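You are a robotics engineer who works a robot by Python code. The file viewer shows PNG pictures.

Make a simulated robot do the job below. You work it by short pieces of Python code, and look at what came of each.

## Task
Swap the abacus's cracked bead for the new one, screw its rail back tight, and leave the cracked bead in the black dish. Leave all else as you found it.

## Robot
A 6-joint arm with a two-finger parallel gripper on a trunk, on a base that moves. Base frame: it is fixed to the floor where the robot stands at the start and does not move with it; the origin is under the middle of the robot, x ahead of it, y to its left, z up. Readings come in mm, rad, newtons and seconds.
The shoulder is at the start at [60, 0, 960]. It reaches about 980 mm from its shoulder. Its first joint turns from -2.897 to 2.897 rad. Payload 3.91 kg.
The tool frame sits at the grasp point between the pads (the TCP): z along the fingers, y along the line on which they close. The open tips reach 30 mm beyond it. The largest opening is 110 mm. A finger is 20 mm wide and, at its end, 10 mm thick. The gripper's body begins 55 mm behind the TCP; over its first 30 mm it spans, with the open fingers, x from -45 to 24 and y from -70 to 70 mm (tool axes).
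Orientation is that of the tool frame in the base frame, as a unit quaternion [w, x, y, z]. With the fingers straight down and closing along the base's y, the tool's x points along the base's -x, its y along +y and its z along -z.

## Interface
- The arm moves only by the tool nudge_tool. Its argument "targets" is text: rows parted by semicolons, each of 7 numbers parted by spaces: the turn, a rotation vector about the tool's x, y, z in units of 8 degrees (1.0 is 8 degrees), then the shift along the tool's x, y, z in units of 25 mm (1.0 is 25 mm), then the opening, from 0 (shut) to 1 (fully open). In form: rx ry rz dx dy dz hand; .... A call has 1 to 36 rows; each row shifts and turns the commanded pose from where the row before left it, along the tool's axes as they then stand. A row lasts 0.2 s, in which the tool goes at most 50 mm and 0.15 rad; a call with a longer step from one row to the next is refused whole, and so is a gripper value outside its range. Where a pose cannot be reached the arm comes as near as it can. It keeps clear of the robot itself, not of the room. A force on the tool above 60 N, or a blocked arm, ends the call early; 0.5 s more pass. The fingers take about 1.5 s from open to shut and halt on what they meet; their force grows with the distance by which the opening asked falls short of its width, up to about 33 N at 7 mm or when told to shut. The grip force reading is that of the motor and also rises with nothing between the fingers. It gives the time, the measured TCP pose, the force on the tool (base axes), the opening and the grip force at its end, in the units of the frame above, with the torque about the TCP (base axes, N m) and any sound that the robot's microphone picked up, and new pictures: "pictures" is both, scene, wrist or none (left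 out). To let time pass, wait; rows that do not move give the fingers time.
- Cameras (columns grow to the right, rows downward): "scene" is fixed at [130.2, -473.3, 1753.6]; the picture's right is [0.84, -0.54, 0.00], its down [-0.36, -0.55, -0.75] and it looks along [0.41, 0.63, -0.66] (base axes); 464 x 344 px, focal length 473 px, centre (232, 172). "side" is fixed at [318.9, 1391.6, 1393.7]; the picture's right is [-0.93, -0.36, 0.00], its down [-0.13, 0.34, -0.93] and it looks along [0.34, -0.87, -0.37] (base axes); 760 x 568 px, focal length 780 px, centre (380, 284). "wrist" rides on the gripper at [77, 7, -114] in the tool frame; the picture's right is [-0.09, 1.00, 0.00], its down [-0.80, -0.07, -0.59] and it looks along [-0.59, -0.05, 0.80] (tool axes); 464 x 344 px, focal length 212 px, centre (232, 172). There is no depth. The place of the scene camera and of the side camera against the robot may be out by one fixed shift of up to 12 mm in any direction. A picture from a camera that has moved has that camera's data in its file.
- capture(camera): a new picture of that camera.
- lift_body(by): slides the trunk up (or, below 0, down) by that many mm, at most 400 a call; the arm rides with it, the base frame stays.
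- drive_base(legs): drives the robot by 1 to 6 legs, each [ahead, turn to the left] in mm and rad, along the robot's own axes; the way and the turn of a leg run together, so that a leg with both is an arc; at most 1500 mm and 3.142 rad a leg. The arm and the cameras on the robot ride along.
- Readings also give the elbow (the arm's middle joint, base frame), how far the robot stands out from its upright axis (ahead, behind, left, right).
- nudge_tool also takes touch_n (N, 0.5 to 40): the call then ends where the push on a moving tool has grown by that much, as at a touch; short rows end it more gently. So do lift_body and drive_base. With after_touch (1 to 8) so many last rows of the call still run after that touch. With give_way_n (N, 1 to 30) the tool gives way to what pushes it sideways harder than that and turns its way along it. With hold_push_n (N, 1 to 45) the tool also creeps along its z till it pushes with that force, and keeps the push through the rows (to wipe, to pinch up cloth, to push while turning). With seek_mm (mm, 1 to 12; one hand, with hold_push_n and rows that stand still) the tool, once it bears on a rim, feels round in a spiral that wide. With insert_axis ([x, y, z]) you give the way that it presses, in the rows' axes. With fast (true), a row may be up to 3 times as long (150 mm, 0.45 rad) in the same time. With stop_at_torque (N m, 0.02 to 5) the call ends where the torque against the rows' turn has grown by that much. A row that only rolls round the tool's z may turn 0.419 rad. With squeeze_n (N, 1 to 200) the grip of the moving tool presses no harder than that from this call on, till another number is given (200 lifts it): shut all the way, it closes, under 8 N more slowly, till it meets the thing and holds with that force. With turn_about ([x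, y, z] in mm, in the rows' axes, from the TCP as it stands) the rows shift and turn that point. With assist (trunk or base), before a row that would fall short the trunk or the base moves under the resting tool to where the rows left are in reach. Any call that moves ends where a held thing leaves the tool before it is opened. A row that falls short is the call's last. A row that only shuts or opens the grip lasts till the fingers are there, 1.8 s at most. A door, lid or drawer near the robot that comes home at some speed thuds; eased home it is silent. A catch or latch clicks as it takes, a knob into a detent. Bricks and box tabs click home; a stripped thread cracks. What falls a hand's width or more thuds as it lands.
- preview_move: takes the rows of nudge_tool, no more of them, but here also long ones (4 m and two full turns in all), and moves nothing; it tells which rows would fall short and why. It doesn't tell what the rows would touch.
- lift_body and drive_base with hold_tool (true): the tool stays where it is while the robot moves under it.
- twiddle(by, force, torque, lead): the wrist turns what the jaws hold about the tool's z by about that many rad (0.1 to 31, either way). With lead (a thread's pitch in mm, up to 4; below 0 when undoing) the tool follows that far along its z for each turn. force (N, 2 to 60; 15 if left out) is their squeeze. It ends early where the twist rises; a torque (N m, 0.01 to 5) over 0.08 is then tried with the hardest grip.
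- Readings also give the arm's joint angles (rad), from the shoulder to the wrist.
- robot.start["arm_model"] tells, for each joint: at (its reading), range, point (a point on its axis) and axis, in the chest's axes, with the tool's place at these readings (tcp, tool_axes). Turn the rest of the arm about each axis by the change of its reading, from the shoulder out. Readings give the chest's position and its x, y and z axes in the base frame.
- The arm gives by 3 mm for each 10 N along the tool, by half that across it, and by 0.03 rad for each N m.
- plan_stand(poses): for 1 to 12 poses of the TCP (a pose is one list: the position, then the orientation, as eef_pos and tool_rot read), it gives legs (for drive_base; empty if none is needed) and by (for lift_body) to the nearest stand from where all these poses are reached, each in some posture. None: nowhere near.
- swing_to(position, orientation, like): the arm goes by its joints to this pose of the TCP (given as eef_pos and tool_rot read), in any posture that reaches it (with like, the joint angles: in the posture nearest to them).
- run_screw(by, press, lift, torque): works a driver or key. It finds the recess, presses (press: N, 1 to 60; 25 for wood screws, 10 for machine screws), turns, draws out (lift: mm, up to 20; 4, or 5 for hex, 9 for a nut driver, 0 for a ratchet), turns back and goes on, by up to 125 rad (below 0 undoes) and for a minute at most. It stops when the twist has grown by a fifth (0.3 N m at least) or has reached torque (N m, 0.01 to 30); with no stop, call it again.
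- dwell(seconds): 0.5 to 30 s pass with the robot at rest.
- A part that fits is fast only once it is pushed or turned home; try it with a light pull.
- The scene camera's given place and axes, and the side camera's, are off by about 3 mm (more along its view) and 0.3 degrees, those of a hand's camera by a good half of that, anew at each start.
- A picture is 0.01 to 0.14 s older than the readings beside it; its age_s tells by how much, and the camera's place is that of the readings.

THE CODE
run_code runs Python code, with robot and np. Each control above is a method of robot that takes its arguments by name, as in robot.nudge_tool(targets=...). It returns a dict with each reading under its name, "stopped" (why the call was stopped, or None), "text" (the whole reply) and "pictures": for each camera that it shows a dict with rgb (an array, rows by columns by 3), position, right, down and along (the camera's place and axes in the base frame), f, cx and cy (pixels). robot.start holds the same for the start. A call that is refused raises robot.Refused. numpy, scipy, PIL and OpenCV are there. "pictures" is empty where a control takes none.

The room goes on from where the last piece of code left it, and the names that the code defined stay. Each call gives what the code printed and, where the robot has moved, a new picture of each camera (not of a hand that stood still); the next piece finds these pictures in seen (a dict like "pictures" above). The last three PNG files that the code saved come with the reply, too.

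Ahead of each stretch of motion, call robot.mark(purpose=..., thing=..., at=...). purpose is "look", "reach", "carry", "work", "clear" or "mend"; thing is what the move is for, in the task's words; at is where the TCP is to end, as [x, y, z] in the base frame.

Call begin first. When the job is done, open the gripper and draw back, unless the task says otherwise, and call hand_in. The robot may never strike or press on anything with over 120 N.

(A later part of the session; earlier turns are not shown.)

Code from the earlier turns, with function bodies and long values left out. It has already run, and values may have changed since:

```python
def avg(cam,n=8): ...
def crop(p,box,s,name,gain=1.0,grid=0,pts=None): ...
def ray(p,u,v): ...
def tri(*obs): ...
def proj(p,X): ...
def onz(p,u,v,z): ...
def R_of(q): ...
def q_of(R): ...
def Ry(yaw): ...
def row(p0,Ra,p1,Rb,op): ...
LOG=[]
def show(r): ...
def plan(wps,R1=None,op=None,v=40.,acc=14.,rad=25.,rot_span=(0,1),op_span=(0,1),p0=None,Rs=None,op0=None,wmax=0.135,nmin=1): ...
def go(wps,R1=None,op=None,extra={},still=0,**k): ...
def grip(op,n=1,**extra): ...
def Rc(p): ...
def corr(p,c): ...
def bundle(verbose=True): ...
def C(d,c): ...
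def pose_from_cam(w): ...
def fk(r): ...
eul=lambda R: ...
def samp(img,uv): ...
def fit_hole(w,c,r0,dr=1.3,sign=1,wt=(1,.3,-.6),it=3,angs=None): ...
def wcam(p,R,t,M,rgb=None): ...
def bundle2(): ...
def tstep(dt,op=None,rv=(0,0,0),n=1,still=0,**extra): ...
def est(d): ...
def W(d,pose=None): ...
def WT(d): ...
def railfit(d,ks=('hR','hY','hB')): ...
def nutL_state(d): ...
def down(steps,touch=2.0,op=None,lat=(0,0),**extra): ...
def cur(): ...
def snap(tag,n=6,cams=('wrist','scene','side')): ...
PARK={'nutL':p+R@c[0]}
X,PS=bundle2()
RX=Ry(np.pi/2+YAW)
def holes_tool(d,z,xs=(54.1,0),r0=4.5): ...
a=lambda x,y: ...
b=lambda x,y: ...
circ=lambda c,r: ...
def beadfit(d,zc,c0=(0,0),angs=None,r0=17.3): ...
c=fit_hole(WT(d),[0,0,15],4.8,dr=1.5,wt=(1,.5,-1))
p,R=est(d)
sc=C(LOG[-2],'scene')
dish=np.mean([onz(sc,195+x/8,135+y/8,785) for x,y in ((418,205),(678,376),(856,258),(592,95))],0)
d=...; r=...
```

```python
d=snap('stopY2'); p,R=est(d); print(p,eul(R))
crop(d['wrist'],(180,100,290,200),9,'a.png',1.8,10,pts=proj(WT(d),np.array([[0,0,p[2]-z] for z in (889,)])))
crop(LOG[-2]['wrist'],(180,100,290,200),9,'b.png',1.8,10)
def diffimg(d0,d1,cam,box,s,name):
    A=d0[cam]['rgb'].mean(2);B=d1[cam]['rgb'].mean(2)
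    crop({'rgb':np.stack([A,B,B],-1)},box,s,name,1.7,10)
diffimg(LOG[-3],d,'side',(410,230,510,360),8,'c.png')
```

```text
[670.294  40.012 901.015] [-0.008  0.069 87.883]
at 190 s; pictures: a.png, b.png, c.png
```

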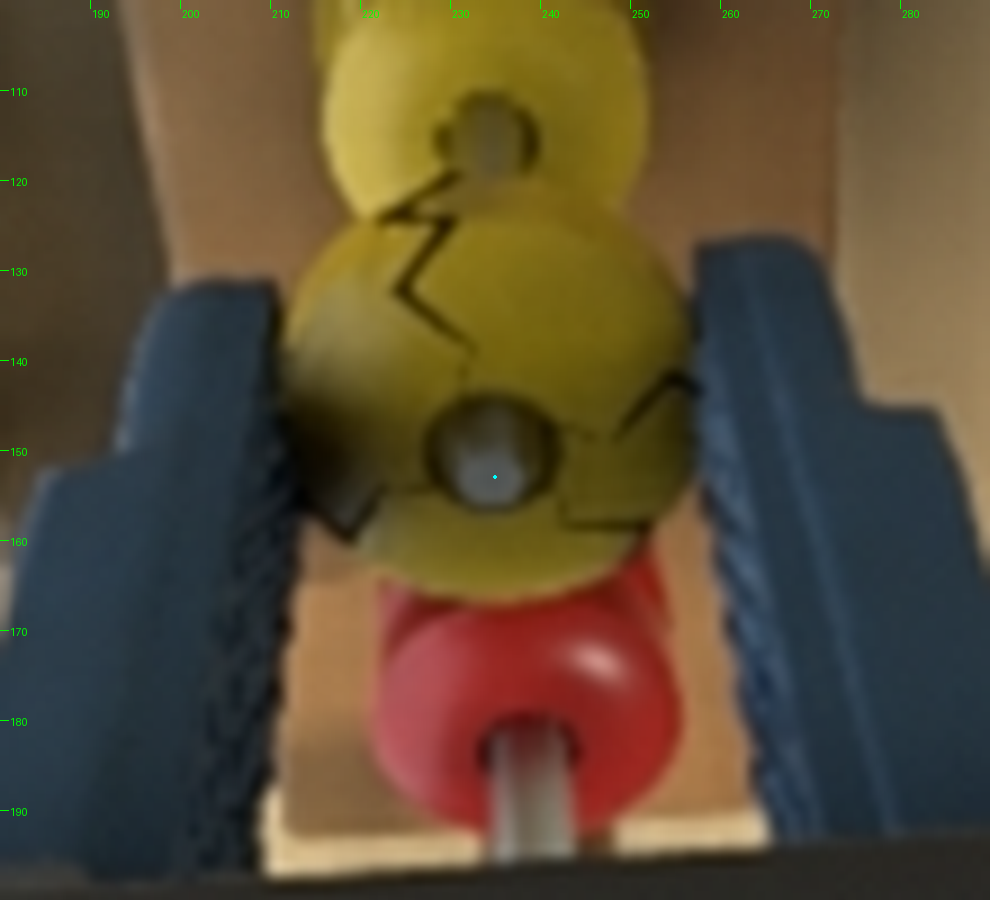

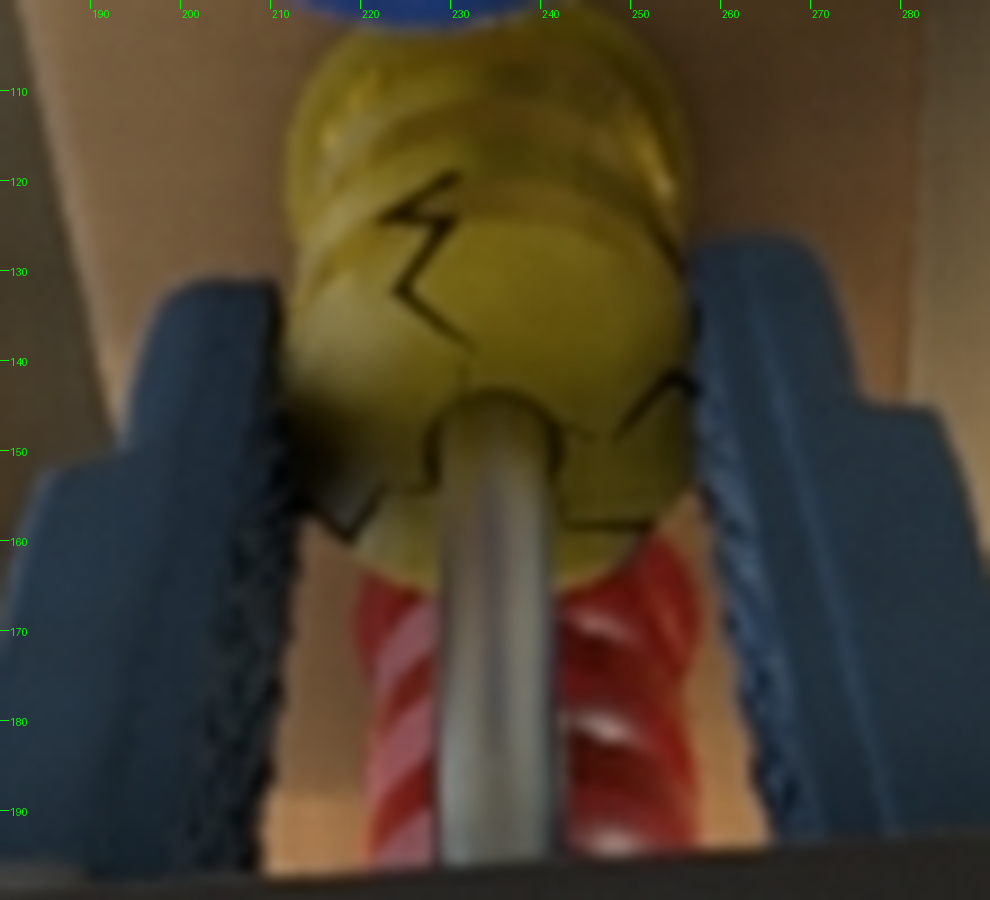

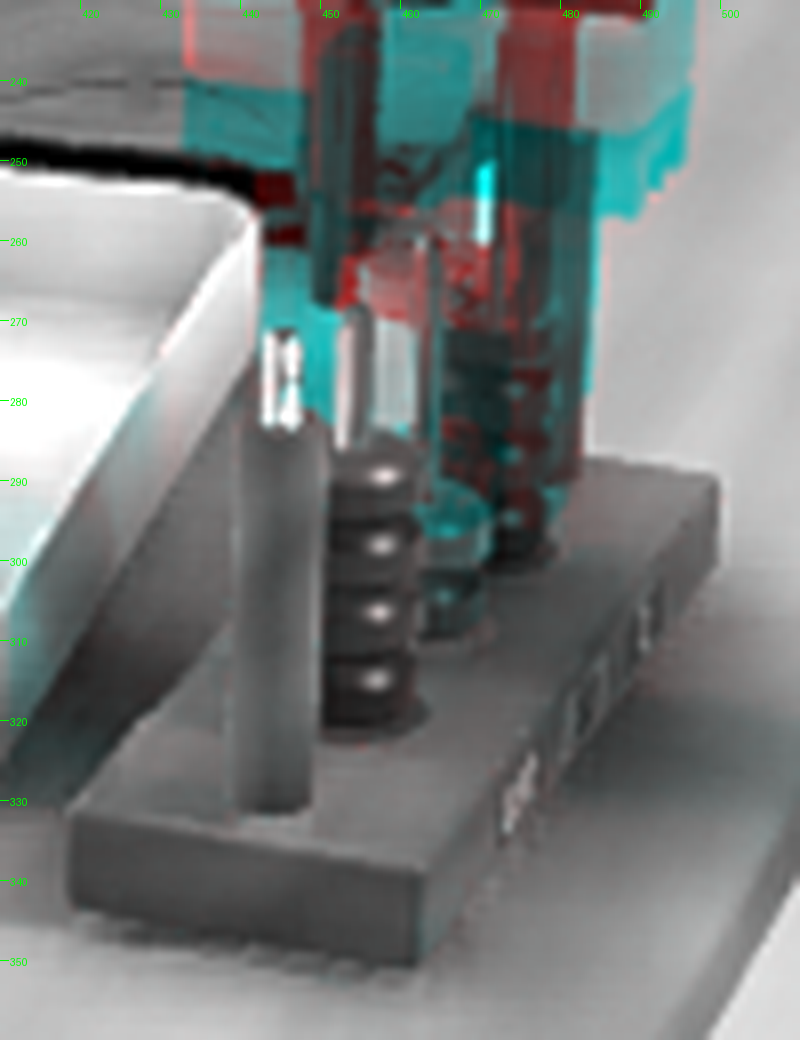

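```python
r=down([-2,-3,-4,-5,-5,-5,-5],touch=5)
if r['stopped'] is None and r['opening']>28:
    d=snap('upY2'); print(est(d)[0])
    r=go([[680,43,975],[860,410,945],[860,410,803]],Ry(np.radians(98)),rad=[25,70],rot_span=(.1,.8))
    d=snap('overDish')
    crop(d['wrist'],(0,0,464,230),3,'a.png',1.5,20)
    crop(d['side'],(220,300,350,430),7,'c.png',1.6,10)
    crop(d['side'],(435,240,495,330),10,'b.png',1.6,10)
```

```text
t 192.1 pos [669.7, 40.7, 930.5] rpy(deg) [-0.003  0.162 87.811] F [0.2, 0.3, -0.2] Tq [-0.02, -0.03, 0.02] op 31.9 gf 9.8 j6 -1.438 stopped: None
   > joints allow a turn about the tool's z of: [4.363, -1.571]
[670.189  40.787 930.54 ]
rows 17 target [860 410 803]
t 196.1 pos [861.0, 409.2, 801.7] rpy(deg) [ 0.323 -0.023 98.113] F [-0.2, 0.6, -1.1] Tq [0.01, 0.0, -0.02] op 31.9 gf 10.0 j6 -1.124 stopped: None
   > joints allow a turn about the tool's z of: [4.014, -1.745]
at 196 s; pictures: scene, wrist, side, a.png, c.png, b.png
```

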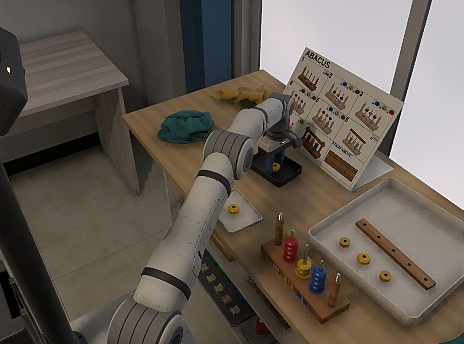

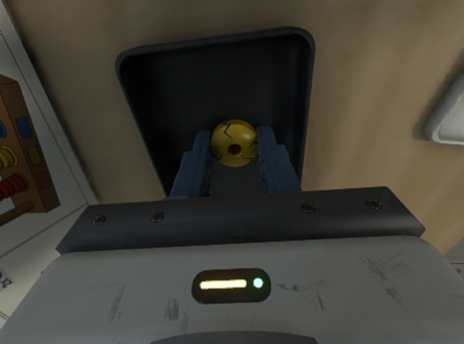

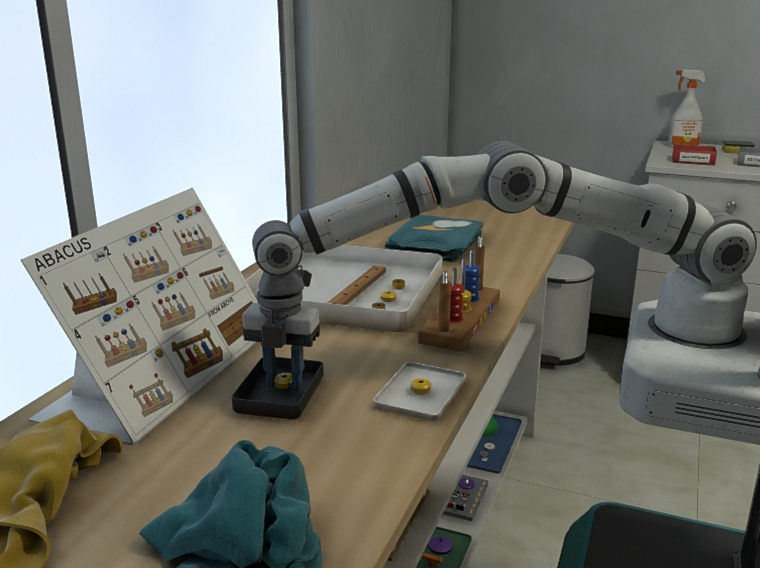

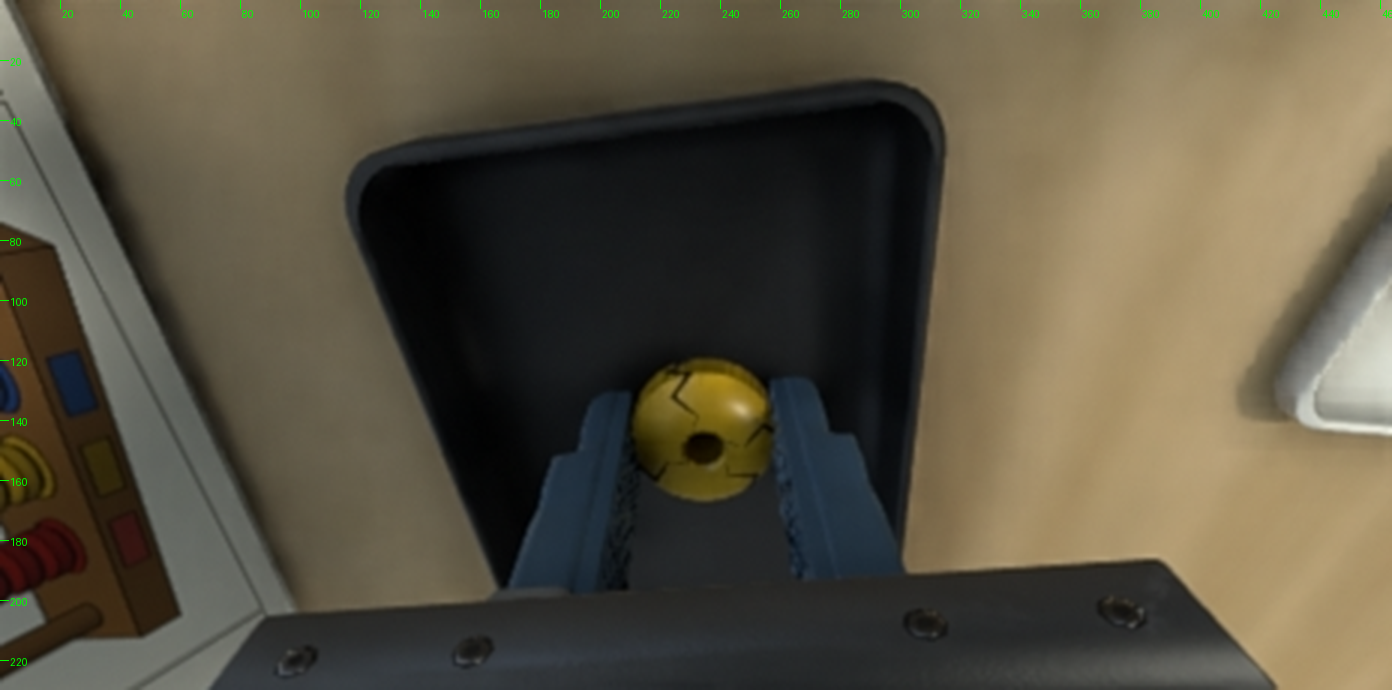

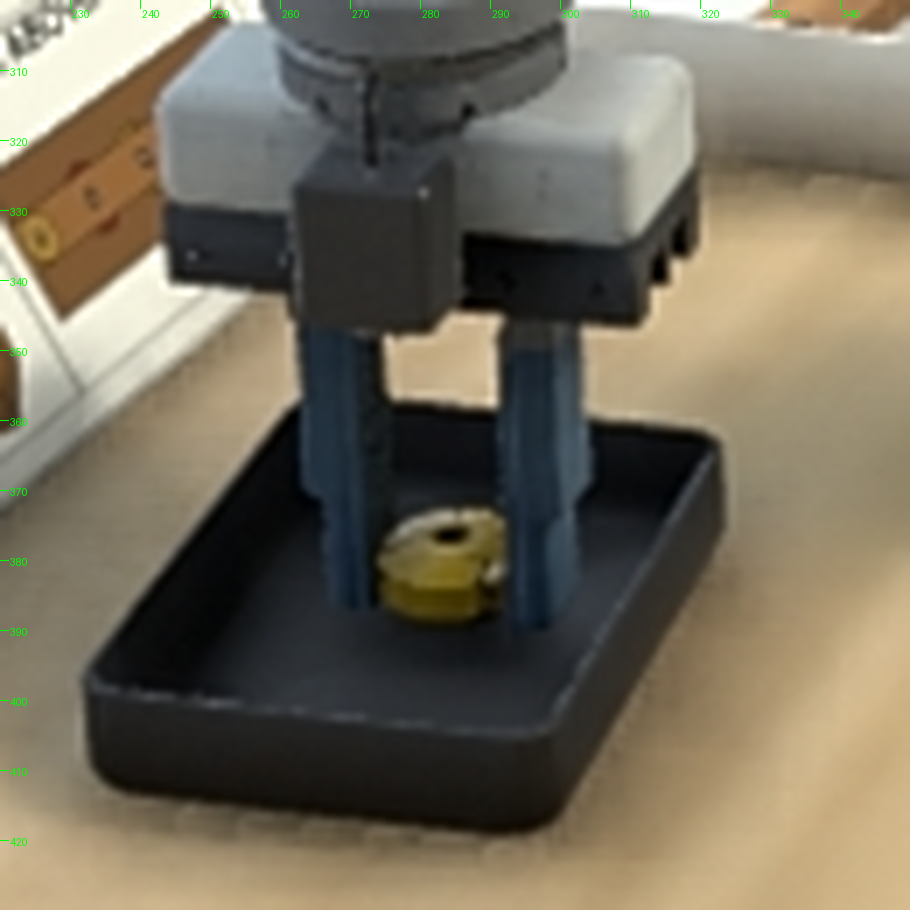

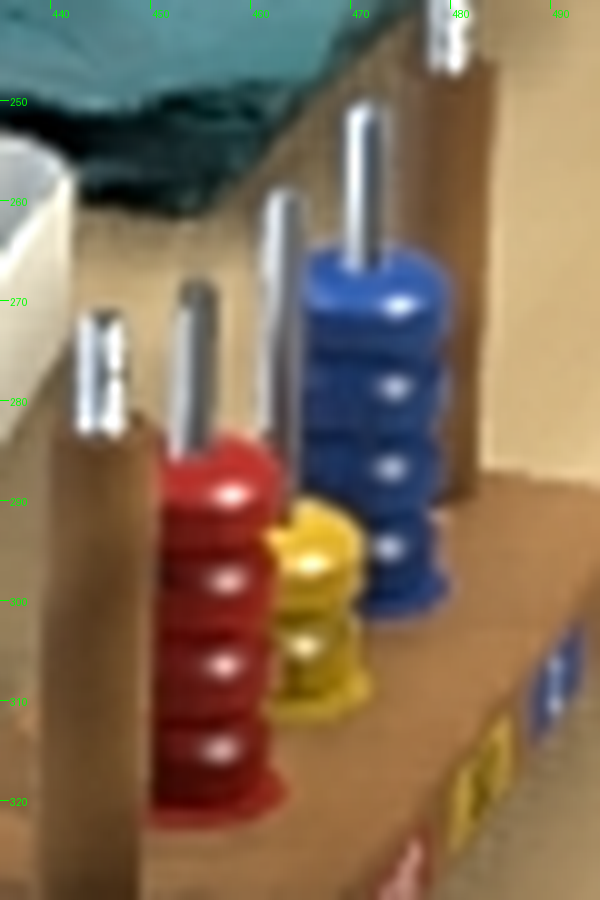

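```python
r=down([2]+[1.2]*9)
assert r['stopped']
robot.mark(purpose='clear',thing='cracked bead',at=[860,410,795])
grip(46)
p,R=cur()
robot.mark(purpose='reach',thing='new bead',at=[656.2,331.2,794])
r=go([[p[0],p[1],875],[656.2,331.2,875],[656.2,331.2,815]],RX,rad=[45,40],rot_span=(.15,.85))
d=snap('overNew'); p,R=est(d); print(p,eul(R)); c=fit_hole(W(d),X['bead'],4.6,dr=1.5,wt=(1,.5,-1)); print(c)
crop(d['wrist'],(0,0,464,230),3,'a.png',1.3,20)
```

```text
t 198.4 pos [862.3, 408.5, 794.0] rpy(deg) [ 0.323 -0.023 98.113] F [-0.5, -0.2, 1.2] Tq [-0.02, 0.01, 0.02] op 31.9 gf 9.9 j6 -1.124 stopped: stopped in row 9: the force on the tool changed by as much as was asked; the commanded pose now lies on the row's line, as far along as the tool got
   > joints allow a turn about the tool's z of: [4.014, -1.745]
   > stopped in row 9: the force on the tool changed by as much as was asked; the commanded pose now lies on the row's line, as far along as the tool got
t 198.9 pos [862.4, 408.5, 793.7] rpy(deg) [ 0.323 -0.023 98.113] F [-0.1, -0.7, -0.4] Tq [0.0, 0.01, 0.02] op 45.8 gf 0.1 j6 -1.124 stopped: None
   > mean force: [-0.06, -0.07, 0.69]
   > joints allow a turn about the tool's z of: [4.014, -1.745]
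rows 11 target [656.2 331.2 815. ]
t 201.6 pos [654.2, 331.1, 814.7] rpy(deg) [-0.244  0.077 88.137] F [0.4, -1.0, 0.2] Tq [-0.01, -0.01, 0.01] op 45.8 gf 0.0 j6 -0.846 stopped: None
   > joints allow a turn about the tool's z of: [3.84, -2.094]
[653.998 331.869 814.837] [-0.332  0.046 88.124]
(array([655.568, 331.372, 779.621]), np.float64(4.439395616663865), np.float64(0.27190384728814154))
at 202 s; pictures: scene, wrist, side, a.png
```

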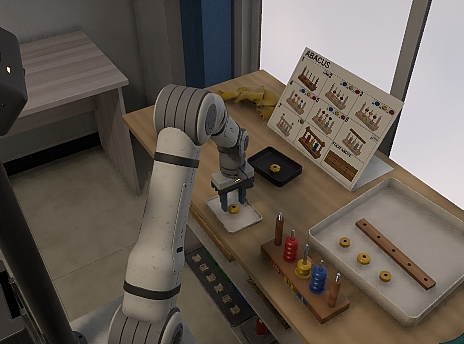

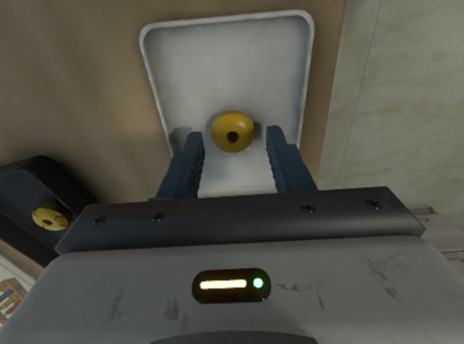

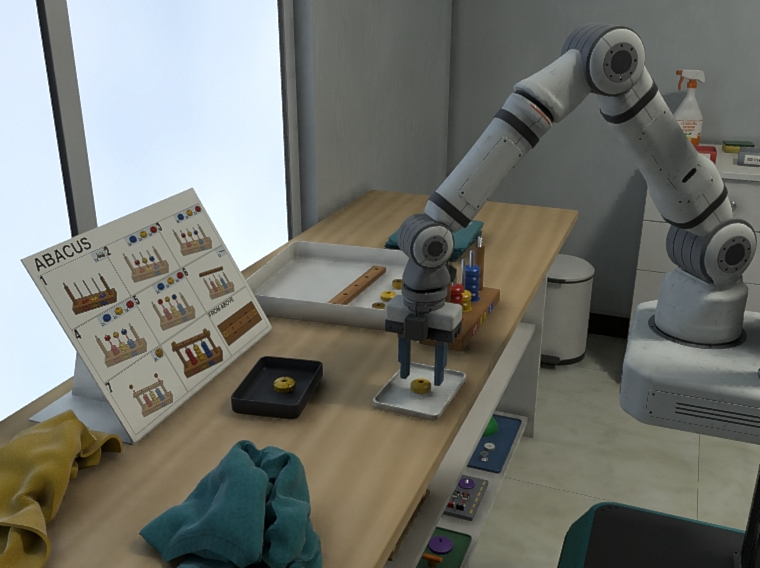

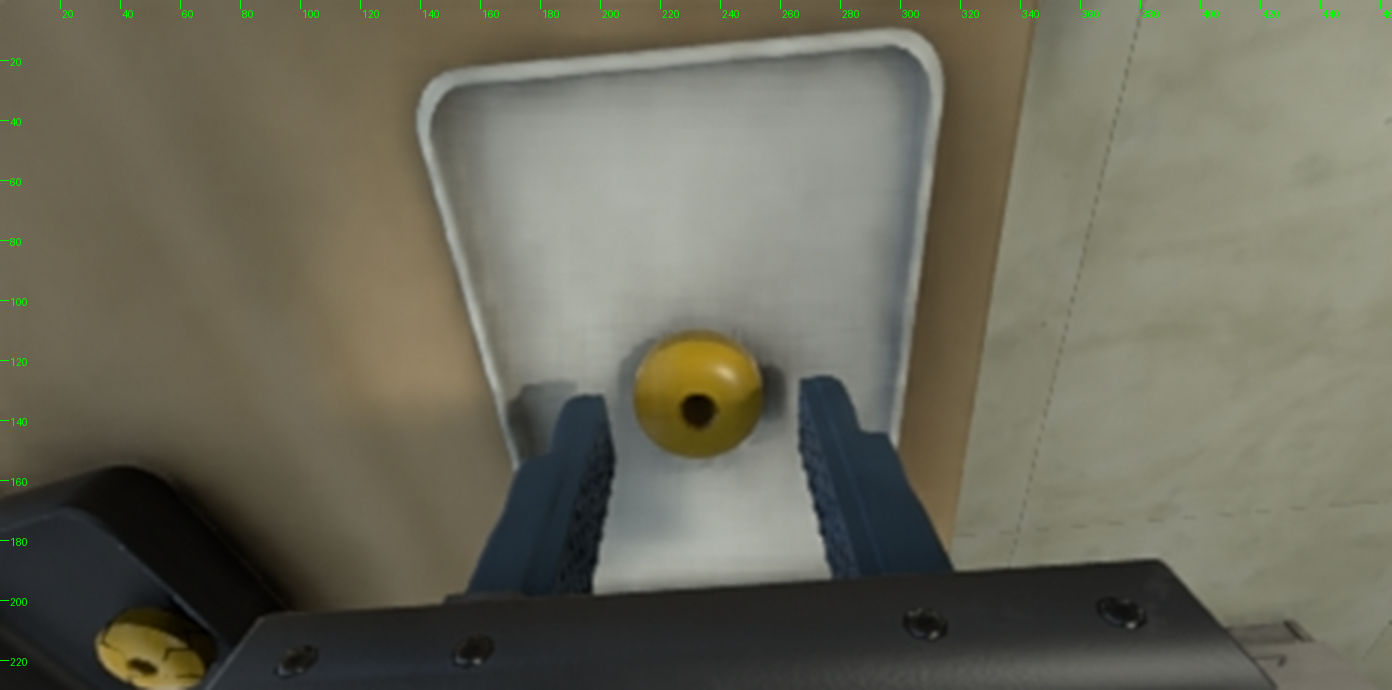

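```python
r=go([[655.5,331.3,794.5]],RX,v=10,acc=6)
d=snap('atNew',cams=('wrist',)); p,R=est(d); print(p,eul(R)); c=fit_hole(WT(d),[0,0,p[2]-779.5],4.6,dr=1.5,wt=(1,.5,-1)); print(c)
```

```text
rows 4 target [655.5 331.3 794.5]
t 202.7 pos [657.3, 330.8, 794.2] rpy(deg) [ 0.247 -0.239 88.217] F [-0.1, 0.9, 0.2] Tq [0.02, -0.04, -0.04] op 45.8 gf 0.2 j6 -0.864 stopped: None
   > joints allow a turn about the tool's z of: [3.84, -2.094]
[656.585 331.372 794.507] [ 0.179 -0.235 88.207]
(array([ 0.145, -0.298, 15.007]), np.float64(4.509619907758952), np.float64(0.36992006404480593))
at 203 s; pictures: scene, wrist, side
```

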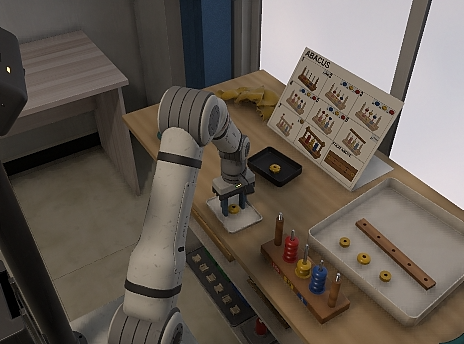

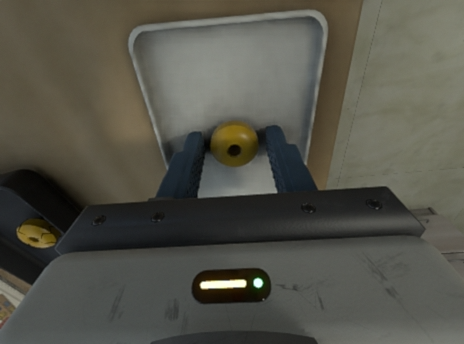

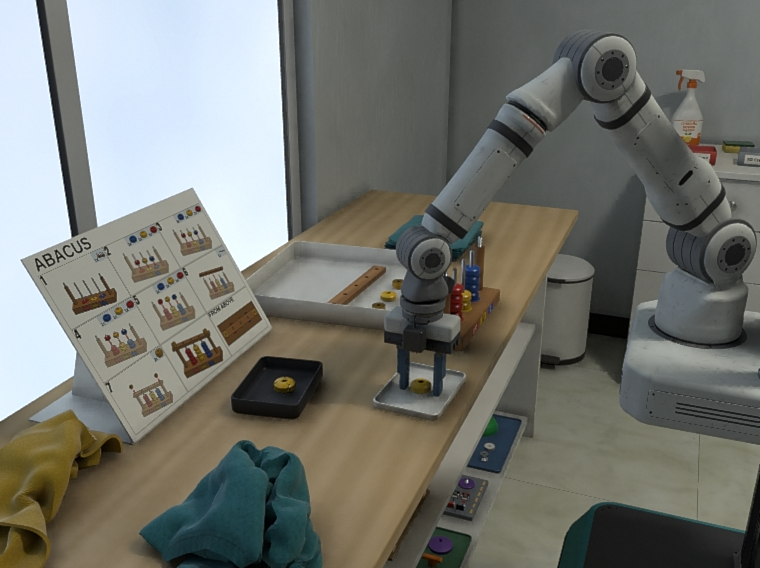

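```python
grip(0,squeeze_n=15)
robot.mark(purpose='carry',thing='new bead, onto the yellow rod',at=[670.3,40.1,854])
p,R=cur()
r=go([[p[0],p[1],975],[670.3,40.1,975],[670.3,40.1,927]],RX,rad=[90,30],acc=12)
d=snap('newOverRod'); p,R=est(d); print(p,eul(R)); c=fit_hole(WT(d),[0,0,15],4.6,dr=1.5,wt=(1,.5,-1)); print(c)
tags={x['tag']:x for x in LOG}
def bluefit(d):
    w=W(d); return fit_hole(w,[668,-14,850],17.2,dr=1.6,sign=-1,wt=(-1,0,1),angs=np.linspace(-.35,np.pi+.35,50),it=4)
for t in ('overY','atY1','gripY1','upY1','atY2','gripY2','stopY2','upY2','newOverRod'):
    x=tags[t]; c=bluefit(x); print(t,est(x)[0],c[0],round(c[1],2),round(c[2],2),'rel',(est(x)[0]-c[0])[:2])
crop(d['wrist'],(170,10,300,200),6,'a.png',1.8,10)
crop(tags['upY2']['wrist'],(170,10,300,200),6,'b.png',1.8,10)
crop(d['side'],(435,225,495,300),12,'c.png',1.6,10)
```

```text
t 204.1 pos [656.6, 331.3, 793.9] rpy(deg) [ 0.165 -0.16  88.217] F [-0.5, 0.0, 0.5] Tq [0.0, 0.0, -0.01] op 32.1 gf 12.1 j6 -0.862 stopped: None
   > mean force: [-0.22, 0.1, 0.26]
   > joints allow a turn about the tool's z of: [3.84, -2.094]
rows 16 target [670.3  40.1 927. ]
t 207.8 pos [668.6, 39.9, 926.0] rpy(deg) [ 0.244 -0.077 88.217] F [0.0, 0.1, -0.6] Tq [-0.03, -0.05, -0.03] op 32.1 gf 12.9 j6 -1.447 stopped: None
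   > joints allow a turn about the tool's z of: [4.363, -1.571]
[668.26   40.243 926.364] [ 0.175 -0.12  88.164]
(array([-1.488, -0.46 , 15.   ]), np.float64(4.648852465652979), np.float64(0.40260412681981333))
overY [669.314  39.148 926.369] [667.514 -14.083 850.   ] 17.21 0.09 rel [ 1.8   53.231]
atY1 [670.916  39.703 869.096] [668.644 -13.725 850.   ] 17.25 0.09 rel [ 2.272 53.429]
gripY1 [671.081  39.982 870.294] [669.234 -13.996 850.   ] 17.33 0.06 rel [ 1.847 53.977]
upY1 [670.901  39.697 931.63 ] [668.715 -14.043 850.   ] 17.21 0.07 rel [ 2.187 53.74 ]
atY2 [669.714  40.074 853.266] [668.433 -14.229 850.   ] 17.35 0.08 rel [ 1.281 54.303]
gripY2 [670.034  40.429 854.643] [668.403 -13.888 850.   ] 17.47 0.06 rel [ 1.631 54.317]
stopY2 [670.294  40.012 901.015] [668.932 -14.027 850.   ] 17.32 0.07 rel [ 1.362 54.039]
upY2 [670.189  40.787 930.54 ] [668.631 -13.693 850.   ] 17.29 0.09 rel [ 1.558 54.48 ]
newOverRod [668.26   40.243 926.364] [668.081 -13.644 850.   ] 17.25 0.11 rel [ 0.179 53.888]
at 208 s; pictures: scene, wrist, side, a.png, b.png, c.png
```

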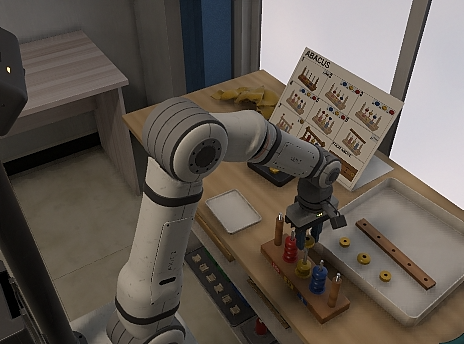

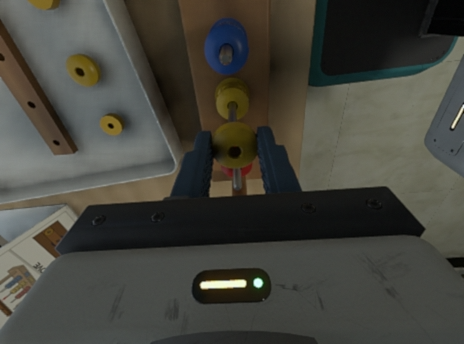

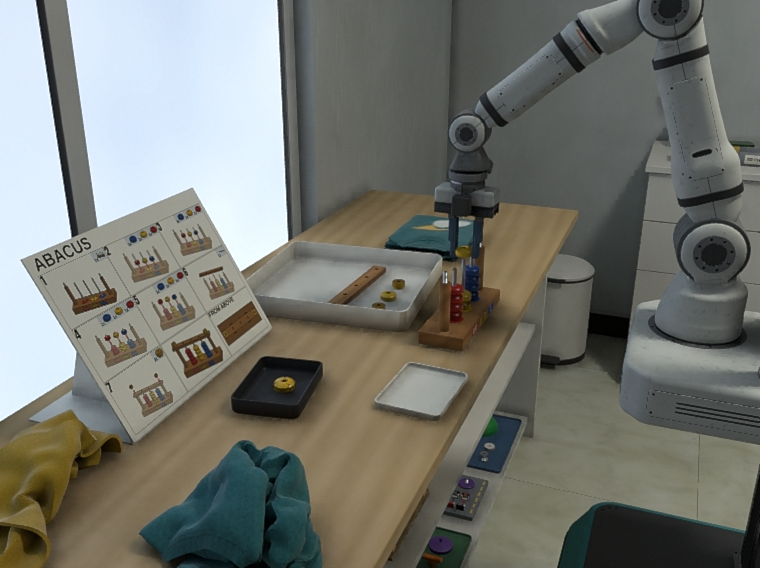

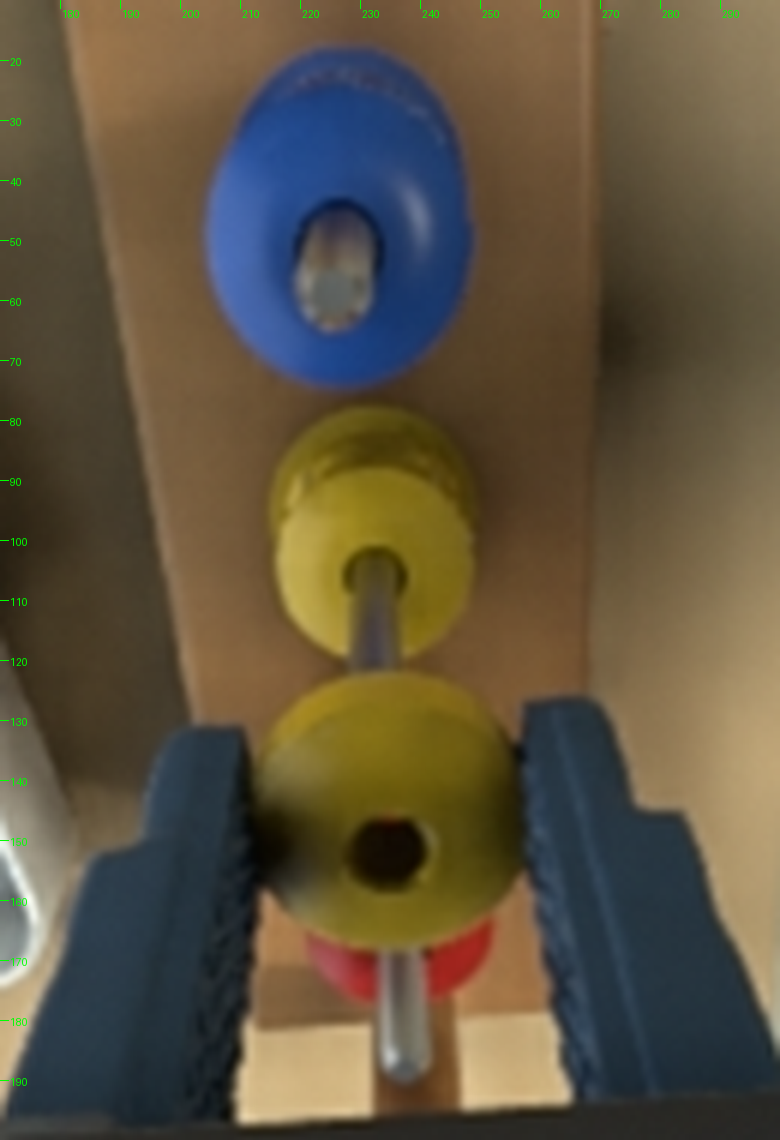

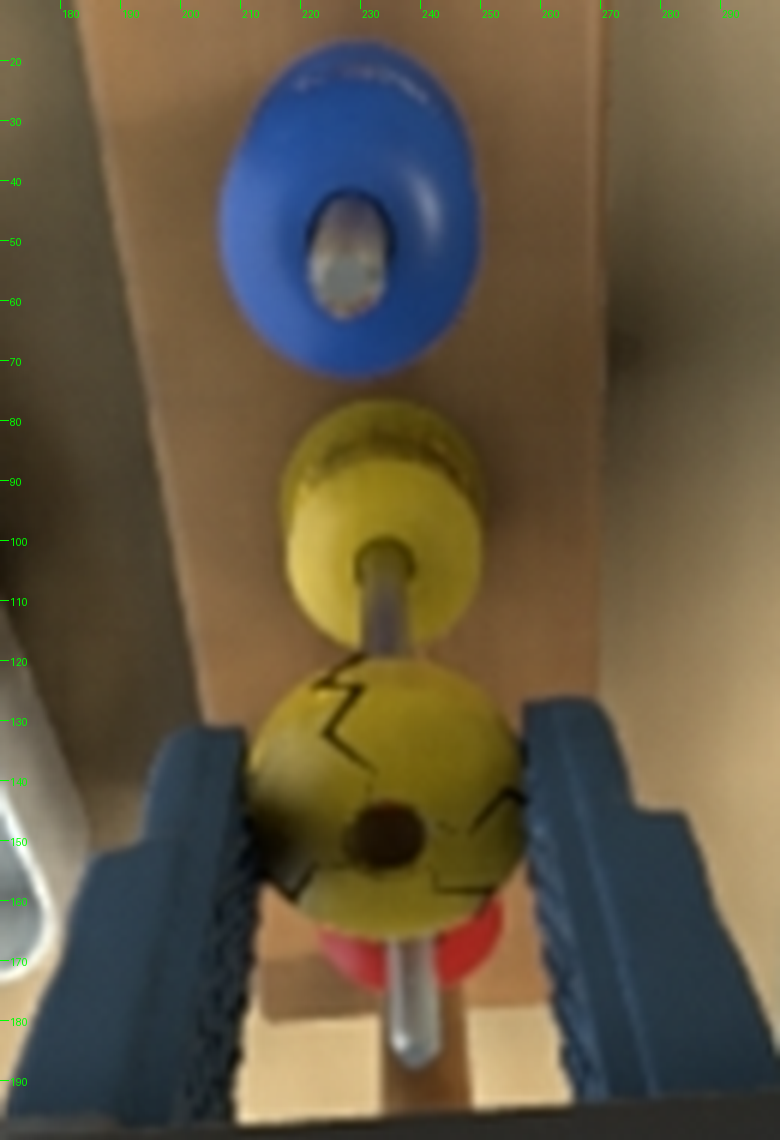

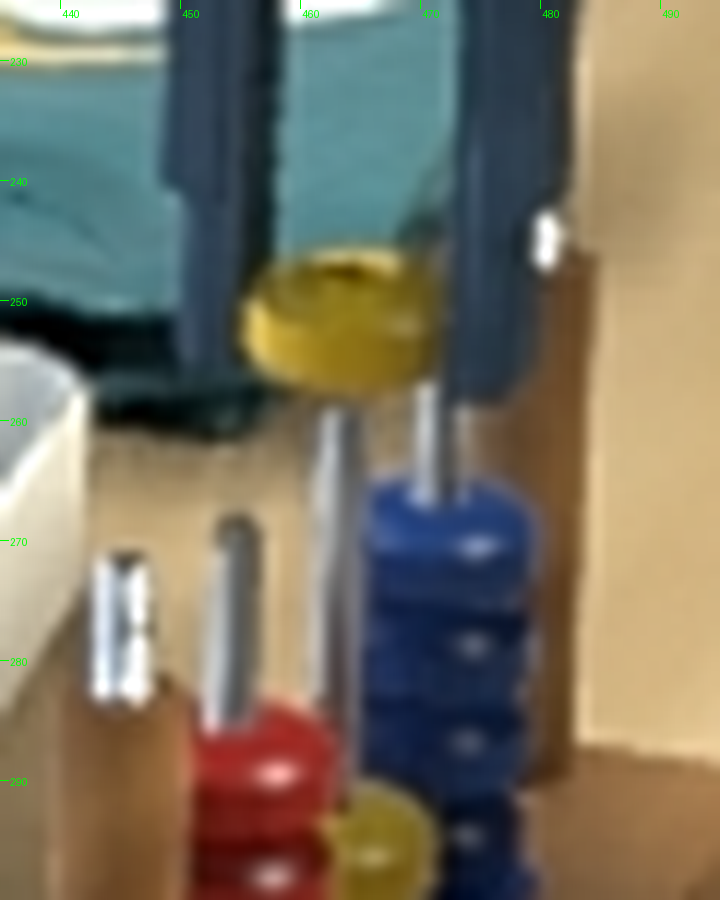

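```python
r=down([1.5,1.5],touch=2.5,lat=(1.4,-0.2))
d=snap('newOverRod2',cams=('wrist',)); p,R=est(d); c=bluefit(d); print(p,eul(R),'rel',(p-c[0])[:2])
crop(d['wrist'],(170,10,300,200),6,'a.png',1.8,10,pts=proj(W(d),np.array([[p[0],p[1],z] for z in (821.5,840,850,p[2]-15)])))
```

```text
t 208.8 pos [670.7, 39.9, 922.9] rpy(deg) [ 0.085 -0.242 88.217] F [0.0, 0.1, -0.5] Tq [-0.03, 0.0, 0.0] op 32.1 gf 12.5 j6 -1.449 stopped: None
   > joints allow a turn about the tool's z of: [4.363, -1.571]
[669.796  40.257 923.776] [ 0.121 -0.148 88.211] rel [ 1.491 54.278]
at 209 s; pictures: scene, wrist, side, a.png
```

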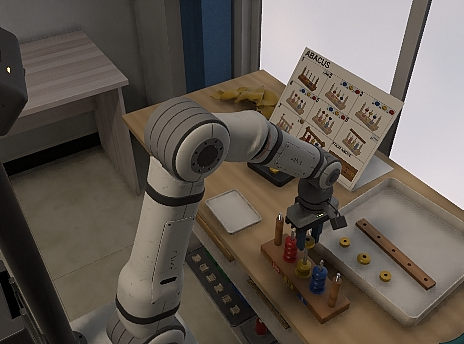

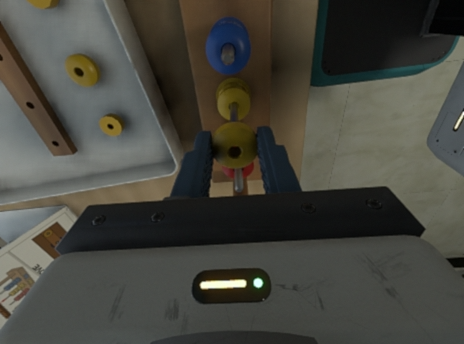

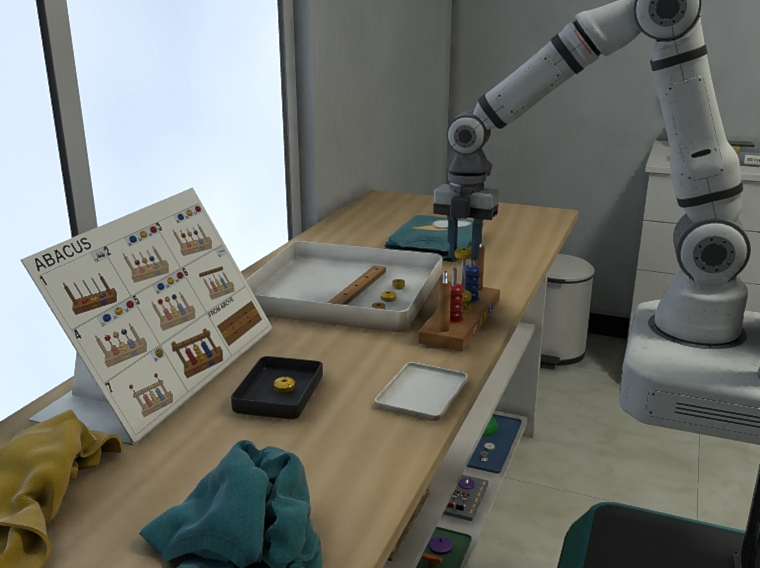

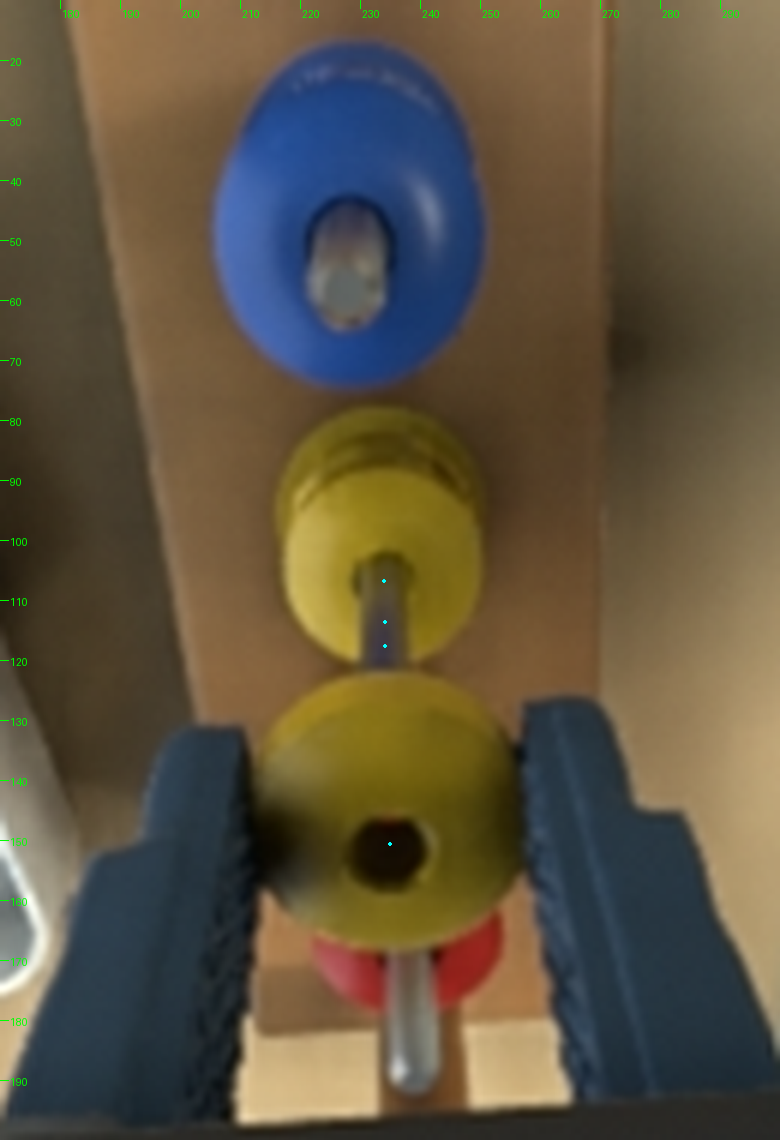

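```python
r=down([1.2]*6+[2,3,4]+[5]*9+[3,2]+[1.2]*7,touch=3.5,lat=(0.1,-0.5))
d=snap('newDown'); p,R=est(d); c=bluefit(d); print(p,eul(R),'rel',(p-c[0])[:2])
crop(d['wrist'],(180,100,290,200),8,'a.png',1.8,10)
crop(d['side'],(435,235,495,330),10,'c.png',1.6,10)
```

```text
t 212.8 pos [670.9, 40.0, 876.6] rpy(deg) [ 0.247 -0.239 88.217] F [0.5, 0.2, -0.1] Tq [-0.01, -0.02, 0.01] op 32.1 gf 11.8 j6 -1.45 stopped: stopped in row 17: the force on the tool changed by as much as was asked; the commanded pose now lies on the row's line, as far along as the tool got
   > joints allow a turn about the tool's z of: [4.363, -1.571]
   > stopped in row 17: the force on the tool changed by as much as was asked; the commanded pose now lies on the row's line, as far along as the tool got
[670.004  39.746 876.453] [ 0.208 -0.201 88.169] rel [ 1.515 53.492]
at 213 s; pictures: scene, wrist, side, a.png, c.png
```

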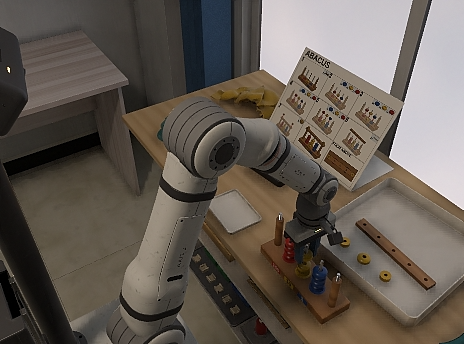

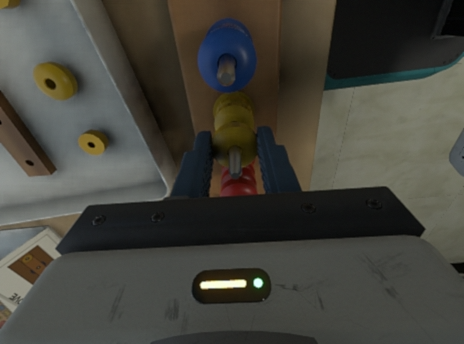

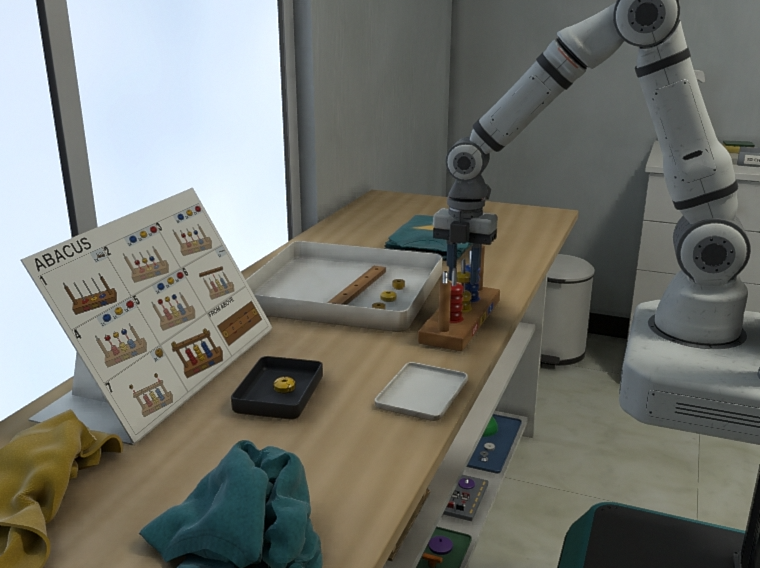

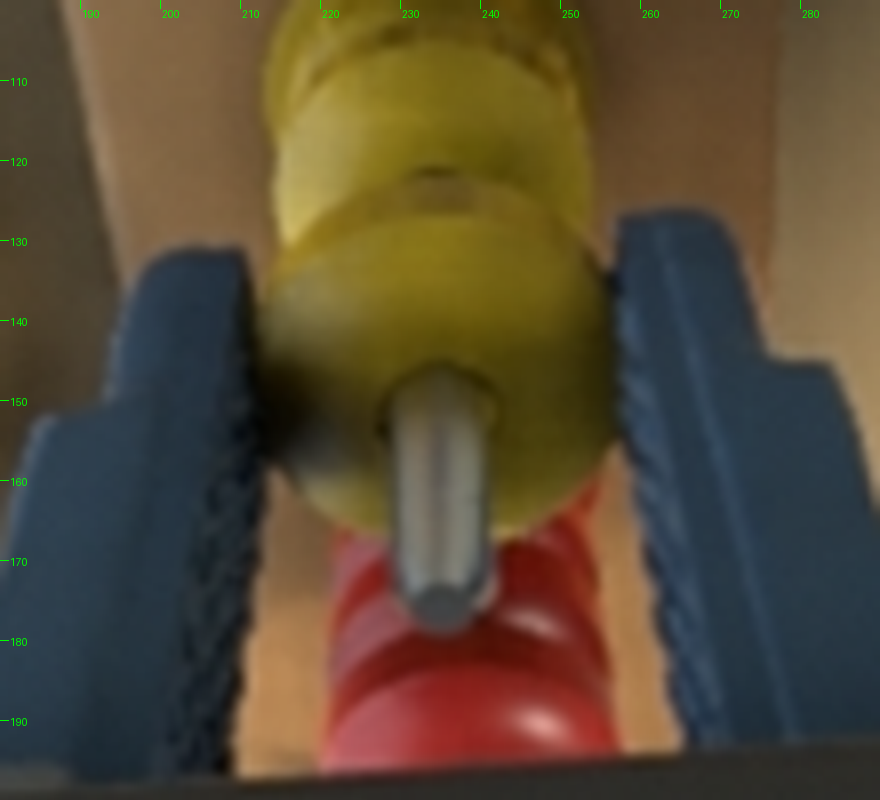

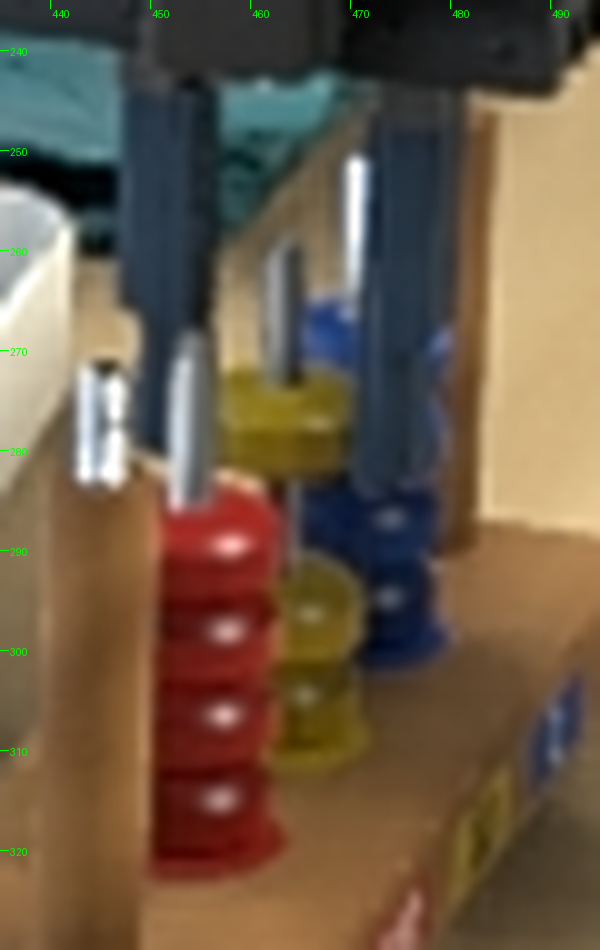

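```python
r=down([2,3,4,4,4,3]+[1.2]*7,touch=4,lat=(0,0.25))
d=snap('newDown2'); p,R=est(d); c=bluefit(d); print(p,eul(R),'rel',(p-c[0])[:2])
crop(d['side'],(435,235,495,330),10,'c.png',1.6,10)
```

```text
t 213.7 pos [671.3, 40.0, 876.2] rpy(deg) [ 0.247 -0.239 88.217] F [0.3, 0.7, -0.5] Tq [0.01, 0.0, 0.0] op 32.1 gf 13.8 j6 -1.45 stopped: stopped in row 2: the force on the tool changed by as much as was asked; the commanded pose now lies on the row's line, as far along as the tool got
   > joints allow a turn about the tool's z of: [4.363, -1.571]
   > stopped in row 2: the force on the tool changed by as much as was asked; the commanded pose now lies on the row's line, as far along as the tool got
[670.648  39.78  876.247] [ 0.16  -0.206 88.17 ] rel [ 1.713 53.541]
at 214 s; pictures: scene, wrist, side, c.png
```

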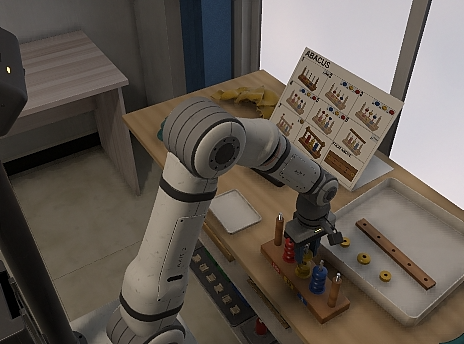

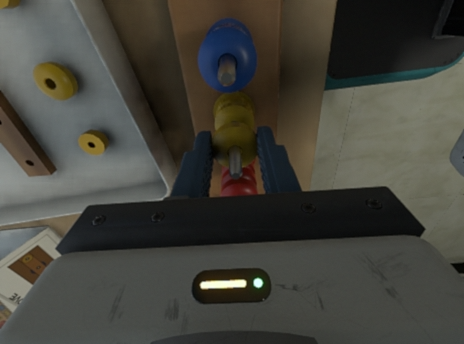

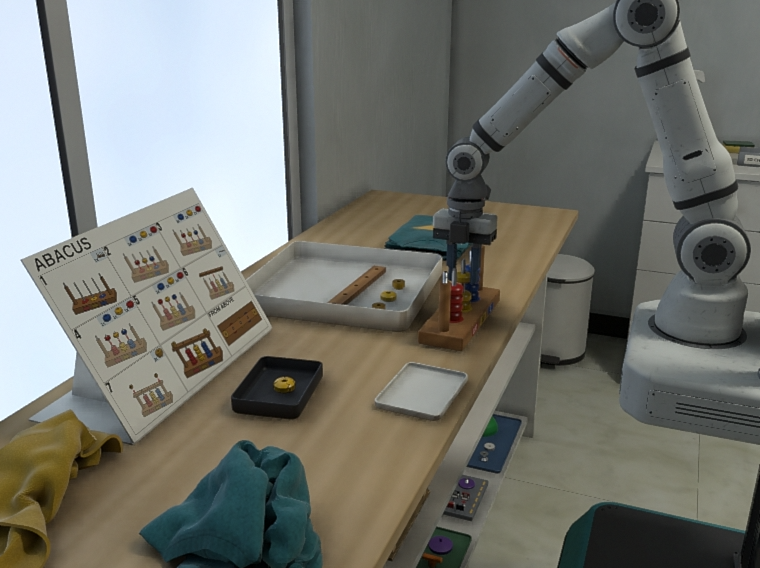

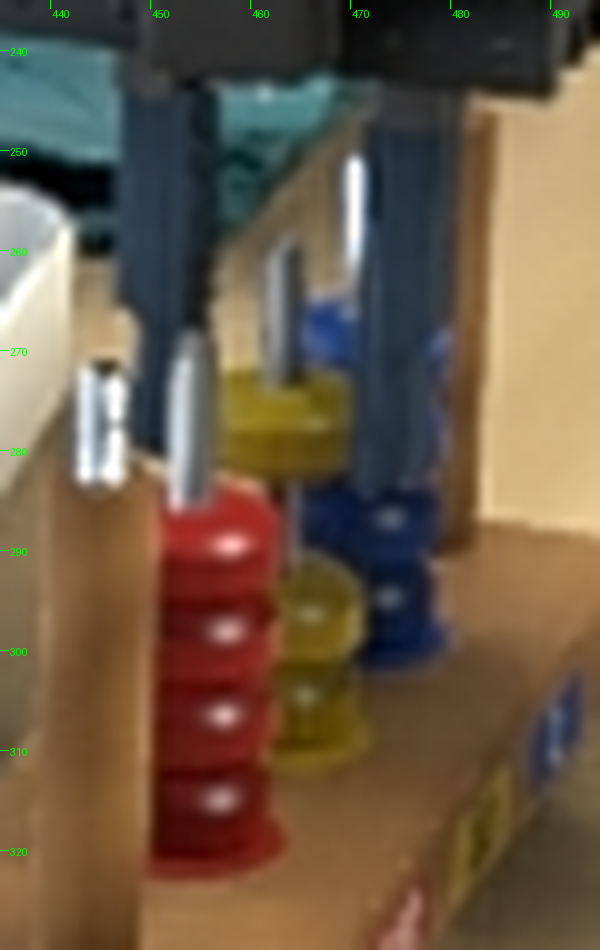

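```python
robot.mark(purpose='clear',thing='new bead',at=[670.5,39.8,876])
grip(48)
d=snap('newFree'); p,R=est(d)
crop(d['wrist'],(180,90,290,200),8,'a.png',1.8,10,pts=proj(W(d),np.array([[p[0],p[1],838.5]])))
crop(d['side'],(435,235,495,330),10,'c.png',1.6,10)
```

```text
t 214.3 pos [671.4, 40.0, 876.1] rpy(deg) [ 0.247 -0.239 88.217] F [-0.5, 0.0, 0.1] Tq [-0.03, 0.0, 0.01] op 48.1 gf 0.1 j6 -1.45 stopped: None
   > mean force: [0.05, -0.47, 0.05]
   > joints allow a turn about the tool's z of: [4.363, -1.571]
at 214 s; pictures: scene, wrist, side, a.png, c.png
```

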